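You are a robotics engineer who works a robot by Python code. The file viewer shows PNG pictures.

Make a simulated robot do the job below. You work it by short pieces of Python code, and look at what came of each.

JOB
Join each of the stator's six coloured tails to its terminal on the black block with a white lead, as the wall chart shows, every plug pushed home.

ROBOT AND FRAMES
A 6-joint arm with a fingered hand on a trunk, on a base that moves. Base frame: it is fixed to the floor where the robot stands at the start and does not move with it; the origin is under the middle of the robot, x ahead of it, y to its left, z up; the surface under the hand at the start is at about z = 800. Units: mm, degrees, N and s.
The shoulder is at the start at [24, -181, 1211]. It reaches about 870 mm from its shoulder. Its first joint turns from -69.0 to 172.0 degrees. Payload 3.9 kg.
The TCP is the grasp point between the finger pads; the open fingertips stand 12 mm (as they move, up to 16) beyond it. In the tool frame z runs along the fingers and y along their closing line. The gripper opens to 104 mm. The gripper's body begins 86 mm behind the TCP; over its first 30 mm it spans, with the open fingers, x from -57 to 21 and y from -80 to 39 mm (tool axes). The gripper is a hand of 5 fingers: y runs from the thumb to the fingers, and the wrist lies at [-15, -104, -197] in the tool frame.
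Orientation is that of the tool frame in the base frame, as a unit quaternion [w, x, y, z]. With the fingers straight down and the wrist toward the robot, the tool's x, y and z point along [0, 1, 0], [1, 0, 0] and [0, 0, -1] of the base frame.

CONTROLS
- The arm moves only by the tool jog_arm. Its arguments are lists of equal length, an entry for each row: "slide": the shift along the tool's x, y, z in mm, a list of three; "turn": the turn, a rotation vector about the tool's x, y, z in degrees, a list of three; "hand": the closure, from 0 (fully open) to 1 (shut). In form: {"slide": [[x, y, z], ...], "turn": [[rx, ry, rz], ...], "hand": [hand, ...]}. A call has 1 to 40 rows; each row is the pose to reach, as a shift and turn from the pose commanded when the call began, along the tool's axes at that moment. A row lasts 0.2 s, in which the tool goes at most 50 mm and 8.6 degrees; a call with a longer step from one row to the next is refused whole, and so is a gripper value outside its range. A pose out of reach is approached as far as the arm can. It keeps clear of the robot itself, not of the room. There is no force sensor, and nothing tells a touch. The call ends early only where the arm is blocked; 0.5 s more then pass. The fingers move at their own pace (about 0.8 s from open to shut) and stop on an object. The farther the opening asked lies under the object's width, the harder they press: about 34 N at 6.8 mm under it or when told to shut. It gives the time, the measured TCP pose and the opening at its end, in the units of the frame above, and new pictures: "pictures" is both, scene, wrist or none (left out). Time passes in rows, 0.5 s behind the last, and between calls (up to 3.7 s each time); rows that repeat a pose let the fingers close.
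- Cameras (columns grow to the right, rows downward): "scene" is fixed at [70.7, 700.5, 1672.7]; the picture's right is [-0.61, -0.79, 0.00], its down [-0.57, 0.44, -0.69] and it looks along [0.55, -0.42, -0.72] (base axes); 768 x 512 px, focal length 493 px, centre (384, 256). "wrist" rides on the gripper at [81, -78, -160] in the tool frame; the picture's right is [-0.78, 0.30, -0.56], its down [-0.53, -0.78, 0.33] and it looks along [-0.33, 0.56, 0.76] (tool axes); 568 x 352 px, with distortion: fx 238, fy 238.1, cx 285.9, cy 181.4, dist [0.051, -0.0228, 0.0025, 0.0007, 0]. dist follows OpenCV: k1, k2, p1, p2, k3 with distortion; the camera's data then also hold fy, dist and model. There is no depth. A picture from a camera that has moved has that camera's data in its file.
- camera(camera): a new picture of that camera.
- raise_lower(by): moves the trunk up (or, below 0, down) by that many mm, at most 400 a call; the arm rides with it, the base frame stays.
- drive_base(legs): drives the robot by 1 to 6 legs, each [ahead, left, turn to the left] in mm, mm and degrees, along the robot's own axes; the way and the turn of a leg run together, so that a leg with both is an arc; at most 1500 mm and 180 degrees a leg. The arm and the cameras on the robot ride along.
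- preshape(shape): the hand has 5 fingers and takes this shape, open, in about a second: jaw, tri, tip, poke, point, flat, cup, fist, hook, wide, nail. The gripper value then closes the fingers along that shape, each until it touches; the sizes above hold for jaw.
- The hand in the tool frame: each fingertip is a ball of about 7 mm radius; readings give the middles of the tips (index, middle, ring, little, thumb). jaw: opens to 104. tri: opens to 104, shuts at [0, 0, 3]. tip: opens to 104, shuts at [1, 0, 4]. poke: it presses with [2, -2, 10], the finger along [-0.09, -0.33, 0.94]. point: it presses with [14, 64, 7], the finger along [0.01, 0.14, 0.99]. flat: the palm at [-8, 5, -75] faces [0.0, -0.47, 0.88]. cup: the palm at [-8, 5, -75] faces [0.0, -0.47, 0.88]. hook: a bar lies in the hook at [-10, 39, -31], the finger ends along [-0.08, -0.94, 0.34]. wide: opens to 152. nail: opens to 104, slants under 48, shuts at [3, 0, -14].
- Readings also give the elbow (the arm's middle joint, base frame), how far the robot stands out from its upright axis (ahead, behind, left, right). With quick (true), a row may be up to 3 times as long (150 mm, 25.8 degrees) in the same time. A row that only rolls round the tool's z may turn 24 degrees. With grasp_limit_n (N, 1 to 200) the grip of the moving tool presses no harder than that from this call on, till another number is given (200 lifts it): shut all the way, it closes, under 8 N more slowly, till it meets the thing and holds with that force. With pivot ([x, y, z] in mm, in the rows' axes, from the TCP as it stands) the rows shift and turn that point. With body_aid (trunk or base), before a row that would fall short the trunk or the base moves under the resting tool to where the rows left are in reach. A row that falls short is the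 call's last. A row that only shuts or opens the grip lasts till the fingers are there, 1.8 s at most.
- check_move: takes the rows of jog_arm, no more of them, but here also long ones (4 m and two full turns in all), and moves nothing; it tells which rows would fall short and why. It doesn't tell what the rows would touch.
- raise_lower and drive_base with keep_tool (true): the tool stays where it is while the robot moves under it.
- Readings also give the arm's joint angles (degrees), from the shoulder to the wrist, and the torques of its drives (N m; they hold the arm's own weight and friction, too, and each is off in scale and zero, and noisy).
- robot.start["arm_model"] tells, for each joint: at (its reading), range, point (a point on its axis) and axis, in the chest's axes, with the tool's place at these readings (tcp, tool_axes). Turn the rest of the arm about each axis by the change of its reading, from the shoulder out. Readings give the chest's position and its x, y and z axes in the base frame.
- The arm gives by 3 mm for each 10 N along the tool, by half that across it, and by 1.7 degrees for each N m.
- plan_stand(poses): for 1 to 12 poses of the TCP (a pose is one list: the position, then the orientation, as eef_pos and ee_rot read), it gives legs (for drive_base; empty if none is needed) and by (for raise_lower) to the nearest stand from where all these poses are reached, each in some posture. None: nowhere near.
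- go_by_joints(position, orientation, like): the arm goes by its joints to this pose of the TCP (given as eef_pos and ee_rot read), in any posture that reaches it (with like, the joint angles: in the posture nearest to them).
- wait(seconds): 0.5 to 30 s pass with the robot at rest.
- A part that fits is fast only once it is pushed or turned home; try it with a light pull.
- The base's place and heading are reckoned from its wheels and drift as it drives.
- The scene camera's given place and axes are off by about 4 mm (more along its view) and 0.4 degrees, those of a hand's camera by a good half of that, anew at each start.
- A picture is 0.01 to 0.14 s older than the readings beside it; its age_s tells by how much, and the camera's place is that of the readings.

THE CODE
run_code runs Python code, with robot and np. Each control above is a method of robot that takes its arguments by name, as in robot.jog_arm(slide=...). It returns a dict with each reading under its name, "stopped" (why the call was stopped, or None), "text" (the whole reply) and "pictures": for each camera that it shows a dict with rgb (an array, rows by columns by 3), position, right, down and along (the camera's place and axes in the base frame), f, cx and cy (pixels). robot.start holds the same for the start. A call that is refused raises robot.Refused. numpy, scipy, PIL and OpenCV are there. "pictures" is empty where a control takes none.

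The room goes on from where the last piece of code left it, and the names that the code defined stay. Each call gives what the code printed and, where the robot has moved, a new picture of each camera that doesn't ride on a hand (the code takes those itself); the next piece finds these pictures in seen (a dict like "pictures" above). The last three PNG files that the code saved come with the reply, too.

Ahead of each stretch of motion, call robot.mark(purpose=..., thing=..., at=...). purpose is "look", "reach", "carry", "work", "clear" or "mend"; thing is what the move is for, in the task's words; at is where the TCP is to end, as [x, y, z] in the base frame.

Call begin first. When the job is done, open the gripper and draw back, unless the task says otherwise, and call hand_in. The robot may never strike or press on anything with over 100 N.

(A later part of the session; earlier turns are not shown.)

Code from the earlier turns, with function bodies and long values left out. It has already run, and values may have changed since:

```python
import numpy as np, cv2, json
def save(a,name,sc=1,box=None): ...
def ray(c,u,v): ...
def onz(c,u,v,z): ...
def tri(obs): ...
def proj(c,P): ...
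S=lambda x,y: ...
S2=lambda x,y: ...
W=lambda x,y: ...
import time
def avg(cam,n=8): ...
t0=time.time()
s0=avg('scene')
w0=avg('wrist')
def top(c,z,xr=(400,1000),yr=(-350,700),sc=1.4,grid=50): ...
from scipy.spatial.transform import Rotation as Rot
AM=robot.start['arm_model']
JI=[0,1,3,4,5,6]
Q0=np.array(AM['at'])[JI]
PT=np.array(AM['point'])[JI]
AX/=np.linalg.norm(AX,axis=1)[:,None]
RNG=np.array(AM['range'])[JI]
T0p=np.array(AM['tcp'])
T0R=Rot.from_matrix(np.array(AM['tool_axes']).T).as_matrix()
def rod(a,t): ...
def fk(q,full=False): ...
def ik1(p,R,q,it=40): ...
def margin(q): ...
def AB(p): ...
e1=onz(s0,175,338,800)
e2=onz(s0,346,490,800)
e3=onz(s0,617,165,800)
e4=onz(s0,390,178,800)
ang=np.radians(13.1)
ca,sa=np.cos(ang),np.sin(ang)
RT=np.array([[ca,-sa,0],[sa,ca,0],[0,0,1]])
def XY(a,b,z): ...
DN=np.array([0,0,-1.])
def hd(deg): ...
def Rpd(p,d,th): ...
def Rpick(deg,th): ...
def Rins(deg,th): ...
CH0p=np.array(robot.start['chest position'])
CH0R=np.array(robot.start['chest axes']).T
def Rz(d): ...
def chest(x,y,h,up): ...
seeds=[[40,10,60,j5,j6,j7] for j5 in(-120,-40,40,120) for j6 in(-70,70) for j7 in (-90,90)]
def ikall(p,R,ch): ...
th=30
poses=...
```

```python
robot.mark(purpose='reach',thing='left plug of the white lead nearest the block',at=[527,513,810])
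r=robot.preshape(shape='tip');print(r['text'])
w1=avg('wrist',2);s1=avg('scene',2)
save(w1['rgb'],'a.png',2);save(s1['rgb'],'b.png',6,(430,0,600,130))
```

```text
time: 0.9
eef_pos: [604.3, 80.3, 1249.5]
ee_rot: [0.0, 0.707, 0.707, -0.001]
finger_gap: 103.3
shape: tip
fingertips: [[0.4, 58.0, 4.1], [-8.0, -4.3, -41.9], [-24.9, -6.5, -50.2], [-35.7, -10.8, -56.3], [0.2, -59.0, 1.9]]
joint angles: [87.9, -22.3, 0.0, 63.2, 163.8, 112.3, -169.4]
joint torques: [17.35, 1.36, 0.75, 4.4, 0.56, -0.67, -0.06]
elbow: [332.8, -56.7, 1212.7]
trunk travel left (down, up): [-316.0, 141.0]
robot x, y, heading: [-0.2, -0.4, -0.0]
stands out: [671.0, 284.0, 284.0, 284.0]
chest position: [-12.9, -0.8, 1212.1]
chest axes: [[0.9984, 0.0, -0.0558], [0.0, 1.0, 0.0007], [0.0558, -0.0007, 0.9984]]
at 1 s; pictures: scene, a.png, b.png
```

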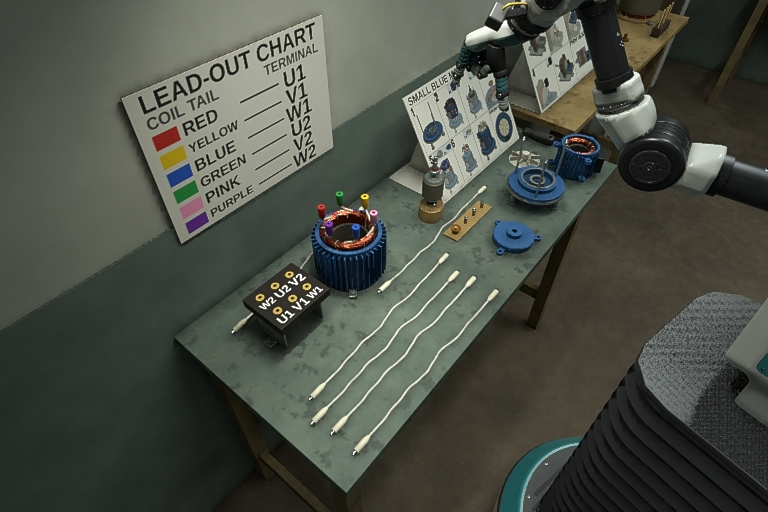

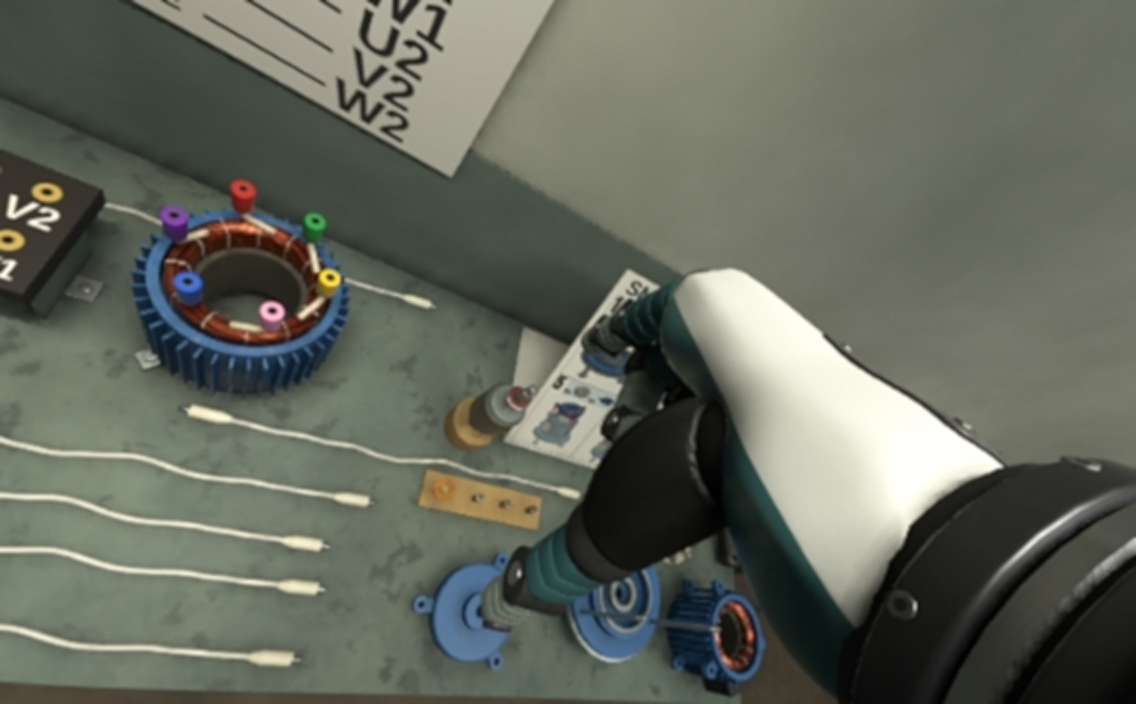

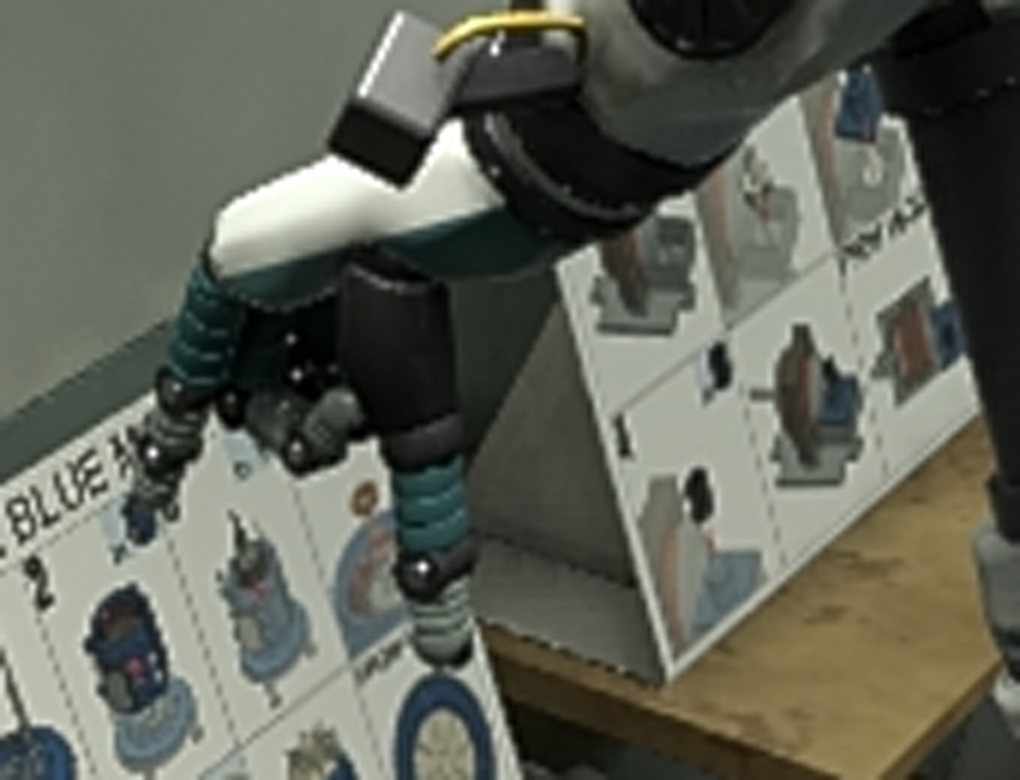

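```python
def Rg(p,d,th,side):
    # side +1: pin on the index side, -1: pin on the little-finger side
    t=np.radians(th); x=side*(p*np.cos(t)-d*np.sin(t)); z=p*np.sin(t)+d*np.cos(t); return np.stack([x,np.cross(z,x),z],1)
def Rpick(deg,th,side): return Rg(hd(deg),DN,th,side)
def Rins(deg,th,side): return Rg(DN,hd(deg),th,side)
th=38
poses={'pA4':(XY(630,380,810),Rpick(90,th,1)),'pA1':(XY(490,400,810),Rpick(90,th,1)),'pA6':(XY(870,378,810),Rpick(90,10,1)),'pA5':(XY(620,150,810),Rpick(100,th,1)),
'U2':(XY(821,299,925),Rins(-40,th,1)),'U2b':(XY(821,299,1000),Rins(-10,th,1)),'U1':(XY(770,339,925),Rins(-30,th,1)),'W2':(XY(821,339,925),Rins(-60,th,1)),'W1':(XY(770,259,925),Rins(-10,th,1)),
'pB4':(XY(640,0,810),Rpick(-105,th,-1)),'pB1':(XY(520,50,810),Rpick(-125,th,-1)),
'green':(XY(840,70,1015),Rins(45,th,-1)),'red':(XY(840,126,1015),Rins(20,th,-1)),'blue':(XY(742,126,1015),Rins(20,th,-1)),'yel':(XY(790,43,1015),Rins(75,th,-1)),'purple':(XY(790,155,1050),Rins(0,th,-1))}
def ikN(p,R,ch,sd=None):
    pc=ch[1].T@(p-ch[0]);Rc=ch[1].T@R;best=None
    for sd in ([sd] if sd is not None else [[10,10,80,0,-45,-60],[10,30,80,0,-45,60],[10,30,80,-50,-45,100]]):
        q,e=ik1(pc,Rc,sd,25)
        if e<.5 and q[4]<0 and q[2]>0:
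            return q
    return None
res=[]
t0=time.time()
for up in (60,135):
  for a in (100,160):
    for b in (200,275,350,425):
      for h in (-10,5,20,35,50):
        p=XY(a,b,0);ch=chest(p[0],p[1],h+13.1,up);sc={}
        for n,(P,R) in poses.items():
            q=ikN(P,R,ch)
            sc[n]=-99 if q is None else int(min(margin(q).min(),-q[4]-8,q[2]-20))
        v=sorted(sc.values());res.append((sum(min(x,15) for x in v),up,a,b,h,sc))
res.sort(key=lambda r:-r[0])
for r_ in res[:10]:print(r_)
print(time.time()-t0)
```

```text
(238, 135, 160, 425, 20, {'pA4': 31, 'pA1': 20, 'pA6': 13, 'pA5': 24, 'U2': 27, 'U2b': 39, 'U1': 23, 'W2': 17, 'W1': 28, 'pB4': 51, 'pB1': 30, 'green': 16, 'red': 48, 'blue': 31, 'yel': 22, 'purple': 33})
(189, 60, 160, 425, 5, {'pA4': 17, 'pA1': 5, 'pA6': 7, 'pA5': 45, 'U2': 9, 'U2b': 24, 'U1': 3, 'W2': 0, 'W1': 32, 'pB4': 38, 'pB1': 29, 'green': 44, 'red': 33, 'blue': 30, 'yel': 51, 'purple': 19})
(137, 60, 160, 275, 20, {'pA4': 5, 'pA1': -19, 'pA6': 11, 'pA5': 29, 'U2': 6, 'U2b': 18, 'U1': -1, 'W2': 2, 'W1': 22, 'pB4': 32, 'pB1': 16, 'green': 37, 'red': 30, 'blue': 24, 'yel': -1, 'purple': 14})
(126, 60, 100, 425, 20, {'pA4': 37, 'pA1': 19, 'pA6': -99, 'pA5': 25, 'U2': 30, 'U2b': 46, 'U1': 27, 'W2': 19, 'W1': 39, 'pB4': 44, 'pB1': 20, 'green': 30, 'red': 52, 'blue': 32, 'yel': 37, 'purple': 30})
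(126, 135, 100, 425, 20, {'pA4': 32, 'pA1': 24, 'pA6': -99, 'pA5': 34, 'U2': 27, 'U2b': 43, 'U1': 26, 'W2': 21, 'W1': 31, 'pB4': 47, 'pB1': 32, 'green': 22, 'red': 42, 'blue': 42, 'yel': 35, 'purple': 39})
(121, 135, 100, 350, 20, {'pA4': 23, 'pA1': 10, 'pA6': -99, 'pA5': 31, 'U2': 21, 'U2b': 34, 'U1': 16, 'W2': 15, 'W1': 35, 'pB4': 41, 'pB1': 29, 'green': 29, 'red': 41, 'blue': 42, 'yel': 30, 'purple': 29})
(113, 60, 100, 350, 20, {'pA4': 23, 'pA1': 5, 'pA6': -99, 'pA5': 27, 'U2': 20, 'U2b': 35, 'U1': 15, 'W2': 12, 'W1': 40, 'pB4': 39, 'pB1': 19, 'green': 39, 'red': 43, 'blue': 32, 'yel': 29, 'purple': 30})
(106, 135, 100, 425, 5, {'pA4': 20, 'pA1': 13, 'pA6': -99, 'pA5': 41, 'U2': 13, 'U2b': 25, 'U1': 10, 'W2': 9, 'W1': 30, 'pB4': 33, 'pB1': 28, 'green': 30, 'red': 31, 'blue': 33, 'yel': 10, 'purple': 21})
(100, 60, 100, 425, 5, {'pA4': 19, 'pA1': 9, 'pA6': -99, 'pA5': 53, 'U2': 12, 'U2b': 25, 'U1': 8, 'W2': 5, 'W1': 31, 'pB4': 36, 'pB1': 28, 'green': 41, 'red': 31, 'blue': 34, 'yel': 32, 'purple': 20})
(99, 135, 160, 350, 20, {'pA4': 20, 'pA1': 4, 'pA6': -99, 'pA5': 23, 'U2': 17, 'U2b': 32, 'U1': 11, 'W2': 10, 'W1': 36, 'pB4': 41, 'pB1': 29, 'green': 28, 'red': 42, 'blue': 30, 'yel': 8, 'purple': 27})
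21.941179513931274
at 1 s; pictures: none, as the robot has not moved
```

```python
def qR(q): return Rot.from_quat([q[1],q[2],q[3],q[0]]).as_matrix()
def Rq(R):
    q=Rot.from_matrix(R).as_quat(); return [float(q[3]),float(q[0]),float(q[1]),float(q[2])]
ST={}
def upd(r):
    ST['r']=r;ST['p']=np.array(r['eef_pos'],float);ST['R']=qR(r['ee_rot']);ST['q']=np.array(r['joint angles'])[JI]
    ST['ch']=(np.array(r['chest position'],float),Rot.from_matrix(np.array(r['chest axes']).T).as_matrix())
    return r
def brief(r=None):
    r=r or ST['r']
    print('t',r['time'],'stopped',r['stopped'],'pos',r['eef_pos'],'AB',AB(r['eef_pos']),'gap',r['finger_gap'],'tips',r['fingertips'][0],r['fingertips'][4],'\n  q',r['joint angles'],'tq',r['joint torques'],'chest',r['chest position'])
robot.mark(purpose='reach',thing='left plug of the white lead nearest the block',at=[527,513,810])
r=upd(robot.raise_lower(by=115));print(r['text'])
d=XY(150,430,0)[:2];phi=np.radians(33.1)
V=np.array([[np.sin(phi),-(1-np.cos(phi))],[1-np.cos(phi),np.sin(phi)]])/phi
leg=np.linalg.solve(V,d);print(d,leg)
r=upd(robot.drive_base(legs=[[float(leg[0]),float(leg[1]),33.1]]));print(r['text'])
w2=avg('wrist',2);save(w2['rgb'],'a.png',2)
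```

```text
time: 2.9
eef_pos: [598.3, 80.9, 1375.5]
ee_rot: [0.011, 0.708, 0.706, 0.005]
finger_gap: 103.8
shape: tip
fingertips: [[-0.3, 58.5, 1.7], [-8.3, -4.3, -46.8], [-25.3, -7.0, -54.4], [-36.7, -7.2, -62.0], [-0.5, -59.9, 2.2]]
joint angles: [86.4, -22.1, 0.0, 61.2, 164.0, 110.6, -169.2]
joint torques: [17.24, 1.54, 0.79, 4.74, 0.54, -0.52, -0.02]
elbow: [317.3, -56.1, 1341.2]
trunk travel left (down, up): [-431.0, 26.0]
robot x, y, heading: [-0.2, -0.4, -0.0]
stands out: [665.0, 284.0, 284.0, 284.0]
chest position: [-25.4, -1.3, 1329.1]
chest axes: [[1.0, 0.0, -0.0042], [0.0, 1.0, 0.0006], [0.0042, -0.0006, 1.0]]
[ 48.6 452.8] [178.1 426.1]
time: 9.0
eef_pos: [607.2, 455.5, 1377.2]
ee_rot: [0.011, 0.603, 0.797, 0.007]
finger_gap: 103.8
shape: tip
fingertips: [[-0.3, 58.5, 1.7], [-8.3, -4.3, -46.8], [-25.3, -7.0, -54.4], [-36.7, -7.2, -62.0], [-0.5, -59.9, 2.2]]
joint angles: [86.6, -22.1, 0.0, 61.1, 163.8, 110.6, -169.2]
joint torques: [16.86, 0.85, 0.99, 4.52, 0.46, -0.55, -0.05]
elbow: [379.2, 249.9, 1342.8]
trunk travel left (down, up): [-432.0, 25.0]
robot x, y, heading: [53.5, 214.4, 15.7]
stands out: [665.0, 322.0, 286.0, 284.0]
chest position: [29.4, 206.2, 1329.8]
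chest axes: [[0.9614, 0.2752, -0.004], [-0.2752, 0.9614, 0.0007], [0.004, 0.0005, 1.0]]
stopped in leg 1: the robot was blocked (the scanner: something stands in the base's way); the commanded pose is now the measured one
at 9 s; pictures: scene, a.png
```

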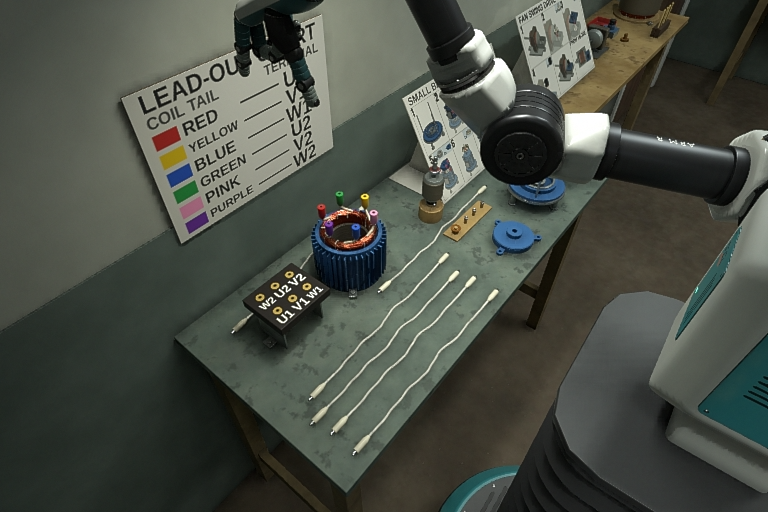

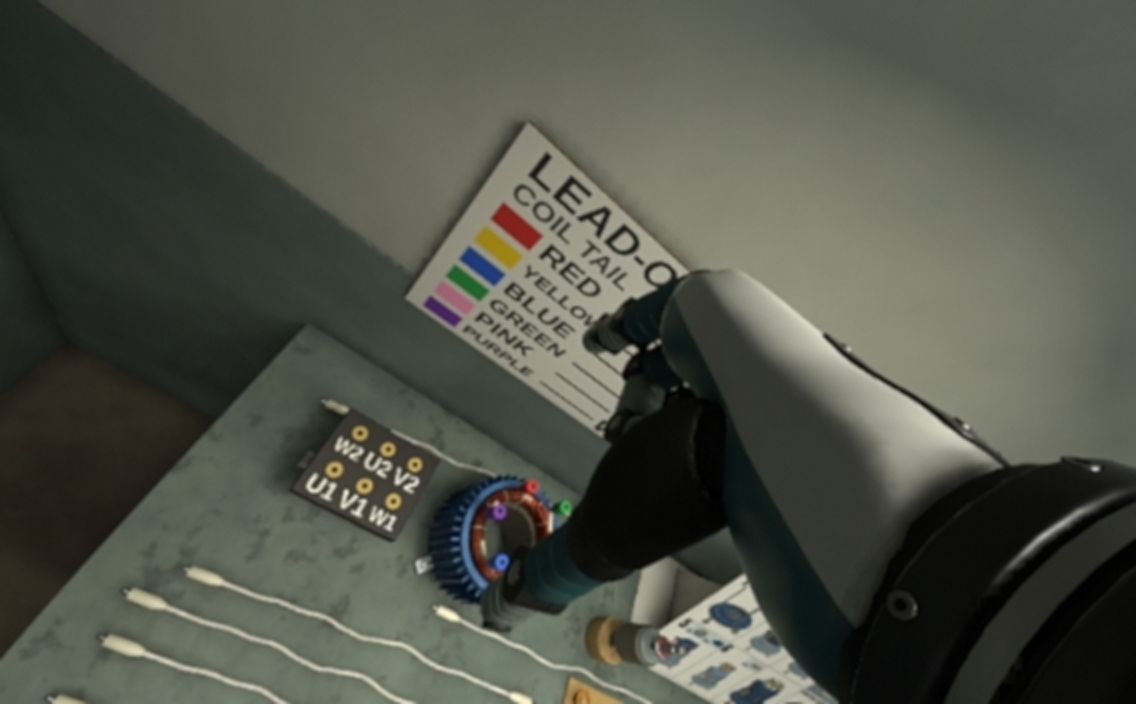

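```python
print('room corner',AB(onz(w2,33,172,0)),AB(onz(w2,0,197,0)),AB(onz(w2,105,207,0)))
s2=avg('scene',4)
g=(255*(s2['rgb']/255.)**.5).astype(np.uint8)
save(g,'a.png',3,(180,330,620,512))
def chest(x,y,h,up):
    f=up/115
    R0=Rot.from_rotvec([0,np.radians(3.2-2.96*f),0]).as_matrix()
    return Rz(h)@np.array([-12.9-12.5*f,-1,1212+117*f])+np.array([x,y,0]),Rz(h)@R0
res=[]
for up in (70,115,138):
  for a in (40,100,160):
    for b in (120,190):
      for h in (25,35,45,55,65):
        p=XY(a,b,0);ch=chest(p[0],p[1],h+13.1,up);sc={}
        for n,(P,R) in poses.items():
            q=ikN(P,R,ch)
            sc[n]=-99 if q is None else int(min(margin(q).min(),-q[4]-8,q[2]-20))
        v=sorted(sc.values());res.append((sum(min(x,15) for k,x in sc.items() if k!='pA6'),up,a,b,h,sc))
res.sort(key=lambda r:-r[0])
for r_ in res[:14]:print(r_)
```

```text
room corner [948.9 957.7  -0. ] [795.1 960.7   0. ] [961.9 626.8   0. ]
(132, 115, 160, 190, 25, {'pA4': 2, 'pA1': -16, 'pA6': -99, 'pA5': 33, 'U2': 7, 'U2b': 13, 'U1': 0, 'W2': 3, 'W1': 15, 'pB4': 23, 'pB1': 9, 'green': 43, 'red': 23, 'blue': 14, 'yel': 22, 'purple': 10})
(126, 138, 160, 190, 25, {'pA4': 4, 'pA1': -13, 'pA6': -99, 'pA5': 31, 'U2': 8, 'U2b': 13, 'U1': 2, 'W2': -14, 'W1': 15, 'pB4': 23, 'pB1': 10, 'green': 41, 'red': 23, 'blue': 15, 'yel': 22, 'purple': 11})
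(110, 70, 160, 190, 25, {'pA4': 0, 'pA1': -25, 'pA6': -99, 'pA5': 31, 'U2': 5, 'U2b': 12, 'U1': -2, 'W2': 2, 'W1': 14, 'pB4': 23, 'pB1': 7, 'green': 37, 'red': 23, 'blue': 13, 'yel': 19, 'purple': 9})
(100, 115, 100, 190, 35, {'pA4': 16, 'pA1': -1, 'pA6': -99, 'pA5': 22, 'U2': 21, 'U2b': 30, 'U1': 15, 'W2': -12, 'W1': 31, 'pB4': 33, 'pB1': 15, 'green': 40, 'red': 39, 'blue': 34, 'yel': 1, 'purple': -53})
(73, 138, 100, 190, 25, {'pA4': 9, 'pA1': -6, 'pA6': -99, 'pA5': 32, 'U2': 11, 'U2b': 18, 'U1': 8, 'W2': -99, 'W1': 20, 'pB4': 26, 'pB1': 15, 'green': 36, 'red': 26, 'blue': 20, 'yel': 29, 'purple': 16})
(71, 70, 40, 190, 25, {'pA4': 11, 'pA1': -5, 'pA6': -99, 'pA5': 40, 'U2': 4, 'U2b': 21, 'U1': 10, 'W2': -99, 'W1': 23, 'pB4': 29, 'pB1': 18, 'green': 42, 'red': 29, 'blue': 24, 'yel': 40, 'purple': 19})
(68, 115, 100, 190, 25, {'pA4': 8, 'pA1': -8, 'pA6': -99, 'pA5': 35, 'U2': 12, 'U2b': 18, 'U1': 6, 'W2': -99, 'W1': 20, 'pB4': 26, 'pB1': 14, 'green': 41, 'red': 26, 'blue': 20, 'yel': 31, 'purple': 15})
(56, 70, 100, 190, 25, {'pA4': 6, 'pA1': -14, 'pA6': -99, 'pA5': 39, 'U2': 11, 'U2b': 18, 'U1': 4, 'W2': -99, 'W1': 19, 'pB4': 26, 'pB1': 13, 'green': 47, 'red': 26, 'blue': 19, 'yel': 33, 'purple': 15})
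(31, 115, 40, 190, 35, {'pA4': 21, 'pA1': 5, 'pA6': -99, 'pA5': 25, 'U2': 9, 'U2b': 33, 'U1': 20, 'W2': -99, 'W1': 30, 'pB4': 38, 'pB1': 16, 'green': 35, 'red': 40, 'blue': 37, 'yel': 18, 'purple': -49})
(23, 70, 40, 190, 35, {'pA4': 21, 'pA1': 3, 'pA6': -99, 'pA5': 26, 'U2': 24, 'U2b': 34, 'U1': 19, 'W2': -99, 'W1': 36, 'pB4': 31, 'pB1': 10, 'green': 42, 'red': 42, 'blue': 36, 'yel': 16, 'purple': -56})
(23, 138, 40, 190, 35, {'pA4': 20, 'pA1': 7, 'pA6': -99, 'pA5': 24, 'U2': -4, 'U2b': 32, 'U1': 20, 'W2': -99, 'W1': 26, 'pB4': 37, 'pB1': 20, 'green': 31, 'red': 40, 'blue': 37, 'yel': 19, 'purple': -46})
(22, 138, 100, 190, 35, {'pA4': 17, 'pA1': 0, 'pA6': -99, 'pA5': 21, 'U2': 21, 'U2b': 30, 'U1': 16, 'W2': -99, 'W1': 30, 'pB4': 35, 'pB1': 18, 'green': 37, 'red': 38, 'blue': 33, 'yel': 6, 'purple': -50})
(20, 138, 100, 190, 45, {'pA4': 22, 'pA1': 7, 'pA6': -99, 'pA5': 6, 'U2': 31, 'U2b': 38, 'U1': 26, 'W2': 6, 'W1': 27, 'pB4': 31, 'pB1': 11, 'green': 16, 'red': 32, 'blue': 31, 'yel': -99, 'purple': -46})
(16, 115, 100, 120, 35, {'pA4': 10, 'pA1': -6, 'pA6': -99, 'pA5': 29, 'U2': 15, 'U2b': 22, 'U1': 11, 'W2': -99, 'W1': 22, 'pB4': 27, 'pB1': 14, 'green': 45, 'red': 30, 'blue': 22, 'yel': 22, 'purple': -49})
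at 9 s; pictures: a.png
```

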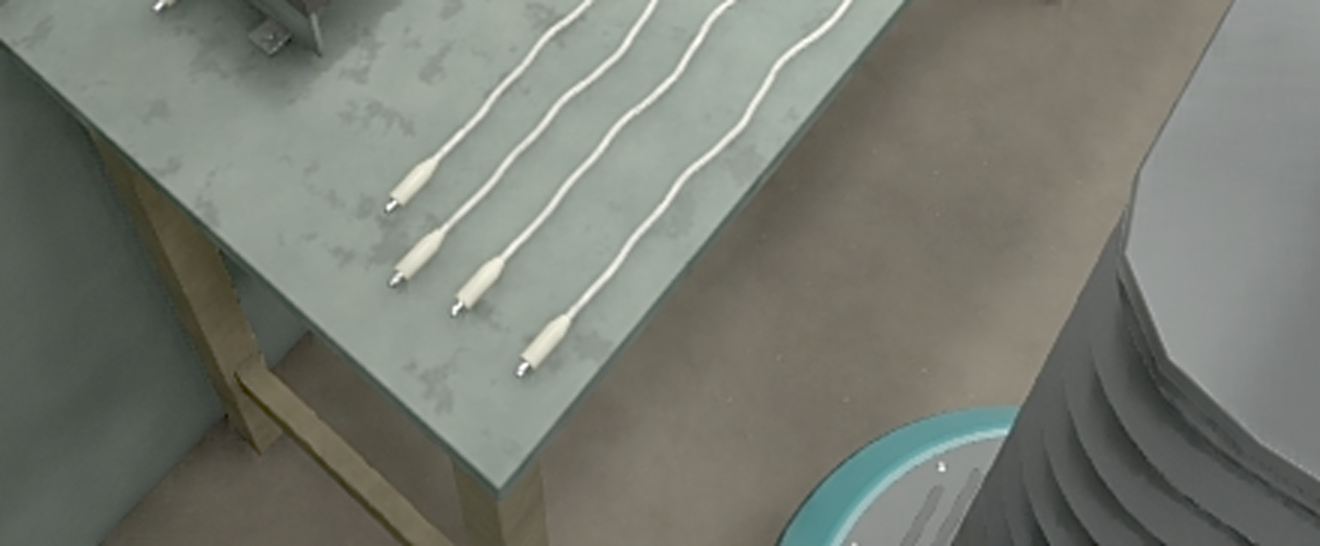

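```python
# nominal hand-eye from the start picture
Rs=qR(robot.start['ee_rot']);ps=np.array(robot.start['eef_pos'])
CP=Rs.T@(w0['position']-ps);CR=Rs.T@np.stack([w0['right'],w0['down'],w0['along']],1)
print(CP,np.round(CR,3).tolist())
def camat(p,R):
    c={k:w0[k] for k in('f','fy','cx','cy','dist')};M=R@CR
    c.update(position=p+R@CP,right=M[:,0],down=M[:,1],along=M[:,2]);return c
pts=[XY(100,500,0),XY(230,666,0),XY(230,666,800),XY(-50,500,100),XY(350,450,0),XY(100,700,600)]
for u,t,P in [(160,0,(540,400,1150)),(170,10,(540,400,1150)),(150,-15,(560,400,1150)),(140,-25,(560,420,1150)),(180,20,(540,400,1150))]:
    R=Rpick(u,t,1);p=XY(*P)
    print(u,t,proj(camat(p,R),pts).round().tolist(),[(np.round(q).astype(int).tolist(),int(margin(q).min())) for q in ikall(p,R,ST['ch'])])
```

```text
[  80.5  -77.9 -158.8] [[-0.776, -0.533, -0.335], [0.295, -0.778, 0.554], [-0.556, 0.331, 0.762]]
160 0 [[8.0, 243.0], [71.0, 206.0], [17.0, 84.0], [-63.0, 232.0], [89.0, 262.0], [-31.0, 106.0]] [([38, -57, 88, -21, -106, -49], -33), ([38, -37, 93, 178, 111, 130], -14), ([-30, -127, 104, 107, 56, 70], -104)]
170 10 [[85.0, 249.0], [137.0, 221.0], [104.0, 114.0], [32.0, 235.0], [143.0, 273.0], [71.0, 133.0]] [([47, -46, 82, 3, -117, -41], -22), ([-41, -142, 94, 87, 58, 73], -118), ([47, -29, 77, -162, 113, 135], -5)]
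150 -15 [[-112.0, 213.0], [-58.0, 164.0], [-38.0, 51.0], [142.0, 191.0], [-18.0, 234.0], [231.0, 169.0]] [([28, -69, 87, -46, -83, -55], -45), ([26, -54, 103, 149, 94, 115], -31), ([-19, -109, 107, 121, 50, 76], -86), ([-23, -118, 84, -89, -40, -75], -95)]
140 -25 [[261.0, 187.0], [-98.0, 145.0], [9169.0, 3374.0], [10300.0, -195.0], [-95.0, 217.0], [61736.0, 16344.0]] [([8, -86, 80, -78, -53, -47], -62), ([-6, -96, 80, -90, -42, -49], -73)]
180 20 [[147.0, 254.0], [191.0, 233.0], [168.0, 135.0], [110.0, 237.0], [191.0, 283.0], [145.0, 152.0]] [([55, -38, 70, 24, -121, -35], -14), ([56, -25, 57, -149, 113, 133], -1)]
at 9 s; pictures: none, as the robot has not moved
```

```python
def fkw(q,ch=None):
    ch=ch or ST['ch'];p,R=fk(q);return ch[0]+ch[1]@p,ch[1]@R
print(fkw(ST['q'])[0],ST['p'])
rng=np.random.default_rng(0);out=[]
pts=np.array([XY(100,520,0),XY(230,666,0),XY(230,666,600),XY(-20,520,100),XY(300,480,0)])
qpre=np.array([10,-10,80,-10,-50,20])
for i in range(30000):
    q=rng.uniform([0,-20,40,-80,-110,-120],[80,20,120,60,-20,60])
    p,R=fkw(q);ab=AB(p)
    if not(1030<p[2]<1350 and 400<ab[0]<750):continue
    c=camat(p,R);X=(pts-c['position'])
    zz=X@c['along']
    if zz.min()<50:continue
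    uu=286+238*(X@c['right'])/zz;vv=181+238*(X@c['down'])/zz
    if uu.min()<25 or vv.min()<25 or vv.max()>330 or uu.max()>540 or not np.all((uu<235)|(vv<125)):continue
    out.append((np.linalg.norm(q-qpre),q,ab,AB(c['position'])))
out.sort(key=lambda o:o[0])
for o in out[:8]:print(o)
```

```text
[ 603.9  456.2 1380. ] [ 607.2  455.5 1377.2]
(np.float64(92.63712916393297), array([  49.8,  -18.4,   70. ,   34.5, -110. ,  -15.3]), array([ 618. ,  291.7, 1074.1]), array([ 602.8,  226.8, 1256.7]))
(np.float64(93.83875170823768), array([  70.5,  -19.8,   49.8,   11.3, -108. ,   37.8]), array([ 696.5,  277.3, 1167.2]), array([ 728.2,  281.9, 1358.8]))
(np.float64(94.24350896521582), array([  65.4,   -1.7,   47.9,   30.9, -104.6,   12. ]), array([ 716. ,  136.8, 1097.8]), array([ 734.6,  117.3, 1290.2]))
(np.float64(94.87600495381234), array([  54.4,   -2.6,   60.2,   37.3, -107.6,  -12.1]), array([ 672.8,  148.9, 1046.2]), array([ 662.5,  113.5, 1237. ]))
(np.float64(97.19994020223174), array([  53.8,   -4.3,   68.7,   38.8, -105.7,  -23.5]), array([ 688.4,  168.5, 1082.4]), array([ 632.9,  117.1, 1261.4]))
(np.float64(97.90544853207159), array([  48.1,    4. ,   71. ,   46.6, -103.1,  -22.7]), array([ 681.6,  108.9, 1042.9]), array([ 628.4,   54. , 1221.6]))
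(np.float64(99.04995806114364), array([  62.2,  -16.5,   50.1,   18. , -103.6,  -30. ]), array([ 684.9,  231.6, 1067.8]), array([ 638.7,  221.2, 1256.3]))
(np.float64(100.10266853768454), array([  61.1,  -10.1,   64.9,   39.9, -109.3,  -14.2]), array([ 678.5,  232.3, 1147.2]), array([ 640.8,  171.5, 1327.9]))
at 9 s; pictures: none, as the robot has not moved
```

```python
ql=np.array([54,-14,72,30,-106,-15.])
p,R=fkw(ql);print(AB(p),proj(camat(p,R),pts).round())
def q7(q): return [float(q[0]),float(q[1]),0.,*[float(x) for x in q[2:]]]
robot.mark(purpose='look',thing='what stands in the base\'s way',at=[float(x) for x in p])
r=upd(robot.go_by_joints(position=[float(x) for x in p],orientation=Rq(R),like=q7(ql)));brief()
w3=avg('wrist',4);save((255*(w3['rgb']/255.)**.7).astype(np.uint8),'a.png',2.5)
```

```text
[ 674.1  243.  1110.1] [[ 92. 292.]
 [124. 250.]
 [ 37. 194.]
 [ 42. 302.]
 [146. 283.]]
t 17.8 stopped None pos [600.5, 389.3, 1110.4] AB [ 673.1  243.1 1110.4] gap 103.8 tips [-0.3, 58.5, 1.7] [-0.5, -59.9, 2.2] 
  q [53.7, -14.4, 0.0, 73.0, 29.7, -106.6, -14.6] tq [17.41, -1.16, 0.49, 5.99, 0.12, 0.59, -0.06] chest [30.2, 205.6, 1328.9]
at 18 s; pictures: scene, a.png
```

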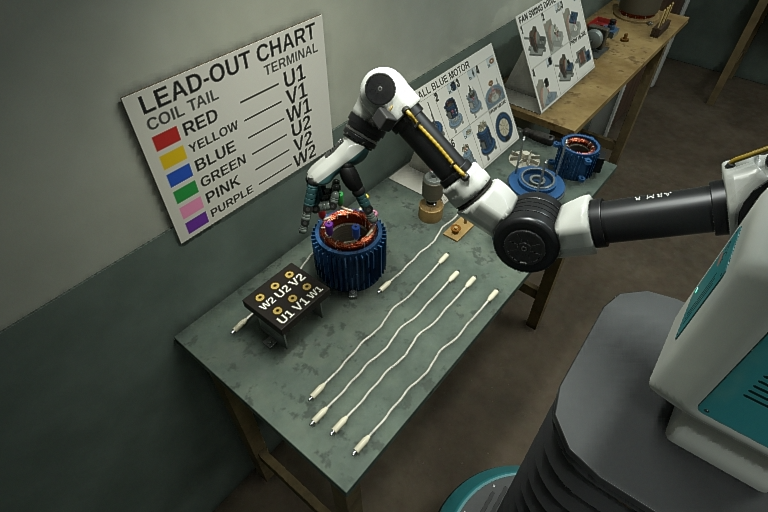

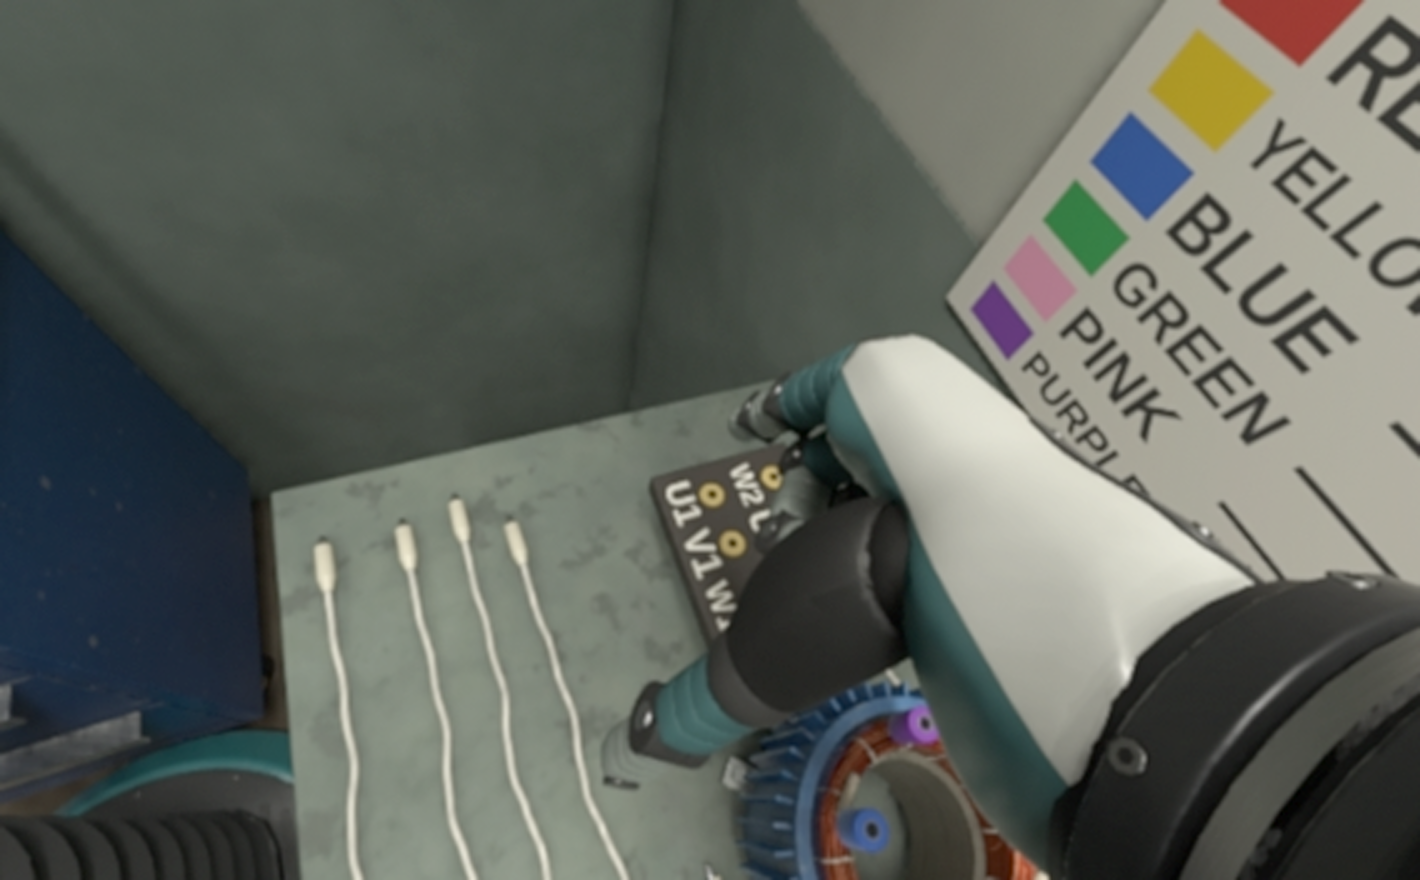

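```python
rp=np.array([53.5,214.4,0]);
for z in (800,850,900,950,1000,1050,1100):
    print(z,[ (Rz(-15.7)@(onz(s2,u,v,z)-rp)).round() for u,v in[(605,295),(562,380),(557,420),(622,292)]])
print('cabinet',[AB(onz(w3,u/2.5,v/2.5,z)).round() for u,v,z in[(262,718,90),(246,470,90),(0,800,90),(180,730,200)]])
def score(q): return -99 if q is None else int(min(margin(q).min(),-q[4]-8,q[2]-20))
def sweep(P,f,hs,ch):
    out=[];sd=None
    for h in hs:
        q=ikN(P,f(h),ch,sd) if sd is not None else None
        if q is None:q=ikN(P,f(h),ch)
        sd=q;out.append(score(q))
    return out
for a,h,up in [(100,35,115),(140,30,115),(140,35,115),(140,40,115),(180,30,115),(180,35,115),(180,40,115),(140,35,138)]:
    p=XY(a,185,0);ch=chest(p[0],p[1],h+13.1,up);print('stand',a,h,up)
    print('  picks',{n:score(ikN(*poses[n],ch)) for n in('pA4','pA1','pA6','pA5','pB4','pB1')})
    for n,P in[('W2',(821,339)),('U1',(770,339)),('V2',(821,259))]:
        print('  ',n,sweep(XY(*P,925),lambda h:Rins(h,38,1),[-75,-60,-45,-30,-15,0,15],ch))
    for n,P in[('green',(840,70)),('purple',(790,155)),('blue',(742,126)),('pink',(742,70)),('yel',(790,43))]:
        print('  ',n,sweep(XY(*P,1015),lambda h:Rins(h,38,-1),[-15,0,15,30,45,60,75,90],ch))
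```

```text
800 [array([ 175., -412.,  800.]), array([ 167., -147.,  800.]), array([141., -63., 800.]), array([ 147., -444.,  800.])]
850 [array([ 174., -362.,  850.]), array([ 166., -112.,  850.]), array([141., -32., 850.]), array([ 147., -392.,  850.])]
900 [array([ 172., -312.,  900.]), array([165., -77., 900.]), array([142.,  -2., 900.]), array([ 147., -340.,  900.])]
950 [array([ 170., -261.,  950.]), array([163., -42., 950.]), array([142.,  28., 950.]), array([ 147., -288.,  950.])]
1000 [array([ 169., -211., 1000.]), array([ 162.,   -7., 1000.]), array([ 142.,   58., 1000.]), array([ 147., -236., 1000.])]
1050 [array([ 167., -161., 1050.]), array([ 161.,   28., 1050.]), array([ 143.,   88., 1050.]), array([ 147., -184., 1050.])]
1100 [array([ 166., -111., 1100.]), array([ 160.,   63., 1100.]), array([ 143.,  118., 1100.]), array([ 147., -132., 1100.])]
cabinet [array([180., 504.,  90.]), array([178., 981.,  90.]), array([-153.,  511.,   90.]), array([121., 497., 200.])]
stand 100 35 115
  picks {'pA4': 16, 'pA1': -2, 'pA6': -99, 'pA5': 22, 'pB4': 33, 'pB1': 15}
   W2 [-99, -99, 17, 19, 22, 28, 35]
   U1 [-99, 12, 13, 15, 19, 25, 33]
   V2 [-9, 21, 23, 26, 30, 34, 41]
   green [-37, -48, -58, -65, -73, -87, -118, -160]
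   purple [-36, -48, -60, -70, -79, -89, -106, -135]
   blue [-41, -52, -61, -68, -72, -74, -83, -117]
   pink [-43, -52, -58, -59, -55, -38, -99, -99]
   yel [-41, -50, -55, -57, -55, -53, -78, -162]
stand 140 30 115
  picks {'pA4': 8, 'pA1': -11, 'pA6': -99, 'pA5': 27, 'pB4': 28, 'pB1': 14}
   W2 [-99, 1, 10, 11, 14, 20, 27]
   U1 [-9, 5, 5, 6, 10, 16, 24]
   V2 [6, 14, 15, 18, 23, 31, 38]
   green [-40, -52, -62, -71, -80, -93, -118, -153]
   purple [-38, -51, -64, -76, -88, -98, -112, -135]
   blue [-44, -55, -67, -77, -84, -88, -97, -121]
   pink [-47, -57, -65, -70, -70, -65, -65, -108]
   yel [-45, -54, -62, -66, -68, -71, -92, -148]
stand 140 35 115
  picks {'pA4': 12, 'pA1': -8, 'pA6': -99, 'pA5': 20, 'pB4': 31, 'pB1': 15}
   W2 [-99, 12, 14, 16, 20, 26, 33]
   U1 [6, 9, 9, 11, 15, 22, 30]
   V2 [16, 18, 20, 23, 29, 36, 41]
   green [-40, -50, -58, -62, -66, -72, -97, -151]
   purple [-39, -51, -61, -71, -78, -84, -96, -123]
   blue [-43, -54, -63, -69, -71, -67, -61, -79]
   pink [-45, -53, -58, -58, -47, -99, -99, -99]
   yel [-43, -50, -54, -53, -42, -99, -99, -99]
stand 140 40 115
  picks {'pA4': 16, 'pA1': -4, 'pA6': -99, 'pA5': 13, 'pB4': 28, 'pB1': 11}
   W2 [-99, 17, 19, 21, 25, 32, 39]
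   U1 [13, 13, 14, 16, 20, 28, 37]
   V2 [22, 23, 25, 29, 33, 32, 35]
   green [-39, -46, -51, -50, -43, -99, -99, 4]
   purple [-39, -49, -58, -64, -66, -64, -64, -92]
   blue [-42, -51, -58, -60, -54, -99, -99, -99]
   pink [-42, -48, -50, -42, -99, -99, -99, -99]
   yel [-40, -44, -44, -33, -99, -99, -99, -99]
stand 180 30 115
  picks {'pA4': 3, 'pA1': -17, 'pA6': -99, 'pA5': 26, 'pB4': 25, 'pB1': 10}
   W2 [-99, 6, 6, 8, 11, 17, 25]
   U1 [2, 1, 1, 2, 5, 12, 21]
   V2 [10, 11, 12, 14, 20, 28, 37]
   green [-43, -54, -63, -70, -76, -83, -104, -144]
   purple [-41, -53, -66, -78, -88, -96, -106, -126]
   blue [-46, -57, -69, -79, -85, -85, -87, -105]
   pink [-49, -58, -66, -70, -67, -48, -99, -99]
   yel [-47, -56, -62, -64, -60, -46, -99, -99]
stand 180 35 115
  picks {'pA4': 7, 'pA1': -14, 'pA6': -99, 'pA5': 19, 'pB4': 30, 'pB1': 13}
   W2 [0, 10, 11, 12, 16, 23, 31]
   U1 [6, 5, 5, 7, 10, 17, 27]
   V2 [14, 15, 17, 20, 26, 35, 41]
   green [-42, -51, -58, -60, -58, -52, -53, -133]
   purple [-41, -52, -63, -72, -78, -80, -85, -107]
   blue [-45, -55, -64, -71, -71, -61, -99, -99]
   pink [-47, -54, -59, -58, -41, -99, -99, -99]
   yel [-44, -51, -54, -50, -21, -99, -99, -99]
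stand 180 40 115
  picks {'pA4': 11, 'pA1': -11, 'pA6': 6, 'pA5': 12, 'pB4': 27, 'pB1': 12}
   W2 [11, 14, 15, 17, 21, 29, 38]
   U1 [10, 9, 10, 11, 16, 23, 33]
   V2 [19, 20, 22, 26, 32, 34, 34]
   green [-40, -47, -50, -46, -25, -99, -99, -99]
   purple [-41, -51, -59, -65, -65, -57, -99, -99]
   blue [-44, -53, -59, -62, -54, -99, -99, -99]
   pink [-44, -49, -51, -42, -99, -99, -99, -99]
   yel [-41, -45, -43, -26, -99, -99, -99, -99]
stand 140 35 138
  picks {'pA4': 12, 'pA1': -5, 'pA6': -99, 'pA5': 19, 'pB4': 32, 'pB1': 17}
   W2 [-99, 2, 15, 17, 20, 26, 33]
   U1 [-7, 10, 10, 12, 15, 22, 30]
   V2 [7, 19, 20, 23, 28, 32, 38]
   green [-37, -47, -55, -61, -66, -77, -106, -155]
   purple [-35, -47, -58, -68, -76, -85, -100, -129]
   blue [-40, -50, -59, -66, -70, -71, -76, -104]
   pink [-41, -50, -55, -57, -52, -30, -99, -99]
   yel [-40, -47, -52, -53, -49, -35, -99, -99]
at 18 s; pictures: none, as the robot has not moved
```

```python
pz,Rz0,ptz,axz=fk([0]*6,True)
Sh=np.array([37.35,-180.6,1.]);El=np.array([68.,-180.6,-329.9]);Wr=np.array([38.6,-180.6,-632.9]);Vr=np.array([38.65,-242.7,-632.9])
G7=np.radians(np.arange(-180,181,3.))
def ikfull(p,R,ch,tol=0):
    pc=ch[1].T@(p-ch[0]);Rt=ch[1].T@R@Rz0.T
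    V=pc+Rt@(Vr-pz)
    def ev(g):
        a6=np.stack([np.sin(g),-np.cos(g),0*g],1)@Rt.T   # undo joint 7
        Wp=V-62.1*a6-Sh;d2=(Wp**2).sum(1)
        u=(El-Sh)[[0,2]];f=(Wr-El)[[0,2]];lu,lf=np.linalg.norm(u),np.linalg.norm(f)
        c=(d2-lu*lu-lf*lf)/(2*lu*lf);ok=np.abs(c)<1
        q4=np.arccos(np.clip(c,-1,1))+np.arctan2(u[0],-u[1])-np.arctan2(f[0],-f[1])
        wx=u[0]+f[0]*np.cos(q4)-f[1]*np.sin(q4);wz=u[1]+f[0]*np.sin(q4)+f[1]*np.cos(q4)
        s2=Wp[:,1]/wz;ok&=np.abs(s2)<1;q2=np.arcsin(np.clip(s2,-1,1))
        q1=np.arctan2(Wp[:,0],-Wp[:,2])-np.arctan2(wx,-wz*np.cos(q2))
        def app(v):
            x=v[0]*np.cos(q4)-v[2]*np.sin(q4);z=v[0]*np.sin(q4)+v[2]*np.cos(q4);y=v[1]+0*q4
            y,z=y*np.cos(q2)+z*np.sin(q2),-y*np.sin(q2)+z*np.cos(q2)
            x,z=x*np.cos(q1)-z*np.sin(q1),x*np.sin(q1)+z*np.cos(q1);return np.stack([x,y,z],1)
        F=app([0,0,-1]);res=(F*a6).sum(1)
        q5=np.arctan2(-(app([1,0,0])*a6).sum(1),-(app([0,1,0])*a6).sum(1))
        a7=Rt@np.array([0,0,-1.]);q6=np.arctan2((np.cross(F,a7)*a6).sum(1),F@a7)
        return res,ok,np.degrees(np.stack([q1,q2,q4,q5,q6,g],1))
    res,ok,_=ev(G7);i=np.where((res[:-1]*res[1:]<0)&ok[:-1]&ok[1:])[0]
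    if not len(i):return []
    g=G7[i]+(G7[i+1]-G7[i])*res[i]/(res[i]-res[i+1])
    return [(q+180)%360-180 for q in ev(g)[2]]
print(ikfull(ST['p'],ST['R'],ST['ch']),ST['q'])
def best(P,R,ch,neg=True):
    b=(-99,None)
    for q in ikfull(P,R,ch):
        if neg and (q[4]>0 or abs(q[3])>110):continue
        s_=int(min(margin(q).min(),abs(q[4])-8,q[2]-20))
        if s_>b[0]:b=(s_,q)
    return b
for a,h,up in [(100,35,115),(100,30,138),(140,30,115),(140,35,138),(140,40,115),(180,30,138),(180,40,115),(220,30,138)]:
    p=XY(a,185,0);ch=chest(p[0],p[1],h+13.1,up);print('stand',a,h,up)
    print('  picks',{n:best(*poses[n],ch)[0] for n in('pA4','pA1','pA6','pA5','pB4','pB1')})
    for n,P in[('W2',(821,339)),('U1',(770,339)),('V2',(821,259))]:
        print('  ',n,[best(XY(*P,925),Rins(h,38,1),ch)[0] for h in[-75,-60,-45,-30,-15,0,15]])
    for n,P in[('green',(840,70)),('purple',(790,155)),('blue',(742,126)),('pink',(742,70)),('yel',(790,43))]:
        print('  ',n,[best(XY(*P,1015),Rins(h,38,-1),ch)[0] for h in[-15,0,15,30,45,60,75,90]])
```

```text
[array([  53.8,  -14.2,   72.6,   29.8, -106.4,  -14.7]), array([  55.1,   -2. ,   57.4, -141.5,   97.7,  153.2])] [  53.7  -14.4   73.    29.7 -106.6  -14.6]
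stand 100 35 115
  picks {'pA4': 16, 'pA1': -2, 'pA6': -99, 'pA5': 22, 'pB4': 33, 'pB1': 15}
   W2 [-99, -99, 17, 19, 22, 28, 35]
   U1 [-99, 12, 13, 15, 19, 25, 33]
   V2 [-99, 21, 23, 26, 30, 34, 41]
   green [21, 32, 41, 49, 41, 28, 21, 31]
   purple [20, 26, 30, 36, 43, 40, 31, 29]
   blue [16, 26, 31, 36, 32, 32, 22, 13]
   pink [16, 25, 34, 32, 31, 20, -99, -99]
   yel [20, 28, 38, 41, 39, 19, 2, -99]
stand 100 30 138
  picks {'pA4': 12, 'pA1': -3, 'pA6': -99, 'pA5': 27, 'pB4': 30, 'pB1': 18}
   W2 [-99, -99, -99, 16, 18, 23, 29]
   U1 [-99, -4, 10, 11, 14, 20, 27]
   V2 [-99, 3, 19, 21, 24, 32, 38]
   green [17, 30, 37, 43, 37, 30, 29, 39]
   purple [15, 21, 24, 29, 36, 38, 35, 37]
   blue [19, 20, 24, 30, 39, 37, 30, 29]
   pink [22, 28, 33, 40, 37, 30, 19, 19]
   yel [23, 34, 39, 47, 39, 26, 20, 29]
stand 140 30 115
  picks {'pA4': 7, 'pA1': -11, 'pA6': -99, 'pA5': 27, 'pB4': 28, 'pB1': 14}
   W2 [-99, 1, 10, 11, 14, 20, 27]
   U1 [-99, 5, 5, 6, 10, 16, 24]
   V2 [6, 14, 15, 18, 23, 30, 38]
   green [24, 31, 36, 44, 44, 33, 26, 32]
   purple [16, 17, 20, 26, 34, 36, 37, 35]
   blue [15, 16, 20, 27, 28, 26, 28, 22]
   pink [18, 25, 30, 29, 26, 28, 11, 0]
   yel [20, 30, 39, 36, 34, 27, 12, 14]
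stand 140 35 138
  picks {'pA4': 12, 'pA1': -5, 'pA6': -99, 'pA5': 19, 'pB4': 32, 'pB1': 17}
   W2 [-99, 2, 15, 17, 20, 26, 33]
   U1 [-99, 10, 10, 12, 15, 22, 30]
   V2 [7, 19, 20, 23, 28, 32, 38]
   green [21, 31, 39, 45, 40, 25, 15, 21]
   purple [19, 23, 27, 33, 39, 37, 28, 24]
   blue [16, 22, 27, 33, 29, 29, 19, 7]
   pink [16, 26, 35, 30, 28, 13, -99, -99]
   yel [18, 28, 36, 37, 32, 18, -99, -99]
stand 140 40 115
  picks {'pA4': 16, 'pA1': -4, 'pA6': -99, 'pA5': 13, 'pB4': 28, 'pB1': 11}
   W2 [-99, 17, 19, 21, 25, 32, 39]
   U1 [13, 13, 14, 16, 20, 28, 37]
   V2 [22, 23, 25, 29, 33, 32, 35]
   green [16, 25, 34, 34, 26, -99, -99, -99]
   purple [13, 23, 32, 37, 32, 32, 19, 4]
   blue [10, 20, 29, 26, 23, -99, -99, -99]
   pink [8, 18, 27, 22, -99, -99, -99, -99]
   yel [11, 20, 28, 17, -99, -99, -99, -99]
stand 180 30 138
  picks {'pA4': 5, 'pA1': -13, 'pA6': -99, 'pA5': 24, 'pB4': 25, 'pB1': 11}
   W2 [-99, 7, 8, 9, 11, 17, 25]
   U1 [3, 2, 3, 4, 6, 12, 21]
   V2 [11, 11, 13, 15, 20, 28, 36]
   green [23, 29, 34, 42, 40, 30, 21, 24]
   purple [13, 14, 17, 22, 31, 32, 33, 31]
   blue [12, 13, 16, 23, 25, 24, 25, 18]
   pink [19, 21, 26, 26, 23, 26, 8, -6]
   yel [20, 30, 36, 33, 31, 24, 6, 0]
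stand 180 40 115
  picks {'pA4': 11, 'pA1': -11, 'pA6': 6, 'pA5': 12, 'pB4': 27, 'pB1': 12}
   W2 [11, 14, 15, 17, 21, 29, 37]
   U1 [10, 9, 10, 11, 15, 23, 33]
   V2 [19, 20, 22, 26, 32, 34, 34]
   green [12, 21, 31, 30, 8, -99, -99, -99]
   purple [11, 21, 29, 30, 25, 25, -99, -99]
   blue [9, 20, 27, 20, 17, -99, -99, -99]
   pink [7, 17, 22, 17, -99, -99, -99, -99]
   yel [8, 17, 27, 9, -99, -99, -99, -99]
stand 220 30 138
  picks {'pA4': 0, 'pA1': -19, 'pA6': -99, 'pA5': 23, 'pB4': 22, 'pB1': 7}
   W2 [-99, 4, 4, 5, 7, 14, 22]
   U1 [0, 0, -1, 0, 1, 8, 17]
   V2 [8, 8, 9, 11, 16, 25, 34]
   green [21, 26, 31, 36, 33, 30, 16, 13]
   purple [10, 10, 12, 18, 27, 26, 26, 27]
   blue [7, 7, 10, 17, 20, 18, 20, 12]
   pink [15, 16, 22, 21, 18, 21, -99, -99]
   yel [19, 27, 31, 26, 25, 19, -99, -99]
at 18 s; pictures: none, as the robot has not moved
```

```python
def legto(a,b,h):
    x,y,h0=ST['r']['robot x, y, heading'];d=(Rz(-h0)@(XY(a,b,0)-np.array([x,y,0])))[:2];dh=h+13.1-h0;phi=np.radians(dh)
    V=np.array([[np.sin(phi),-(1-np.cos(phi))],[1-np.cos(phi),np.sin(phi)]])/phi if abs(phi)>1e-4 else np.eye(2)
    l=np.linalg.solve(V,d);return [float(l[0]),float(l[1]),float(dh)]
leg=legto(125,178,36);print(leg)
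robot.mark(purpose='reach',thing='left plug of the white lead nearest the block',at=[527,513,810])
r=upd(robot.drive_base(legs=[leg]));print(r['text'])
w4=avg('wrist',4);save(w4['rgb'],'a.png',2.5)
```

```text
[16.9391156434282, -26.12771351042278, 33.400000000000006]
time: 20.2
eef_pos: [443.9, 647.3, 1109.7]
ee_rot: [-0.203, -0.052, 0.977, -0.031]
finger_gap: 103.8
shape: tip
fingertips: [[-0.3, 58.5, 1.7], [-8.3, -4.3, -46.8], [-25.3, -7.0, -54.4], [-36.7, -7.2, -62.0], [-0.5, -59.9, 2.2]]
joint angles: [53.6, -14.3, 0.0, 73.1, 29.7, -106.6, -14.6]
joint torques: [17.42, -1.62, 0.98, 5.71, 0.11, 0.67, -0.02]
elbow: [345.8, 353.1, 1163.4]
trunk travel left (down, up): [-432.0, 25.0]
robot x, y, heading: [86.3, 203.1, 49.0]
stands out: [657.0, 316.0, 284.0, 284.0]
chest position: [67.4, 180.6, 1329.7]
chest axes: [[0.6536, 0.7568, -0.0041], [-0.7568, 0.6536, 0.0014], [0.0037, 0.0022, 1.0]]
at 20 s; pictures: scene, a.png
```

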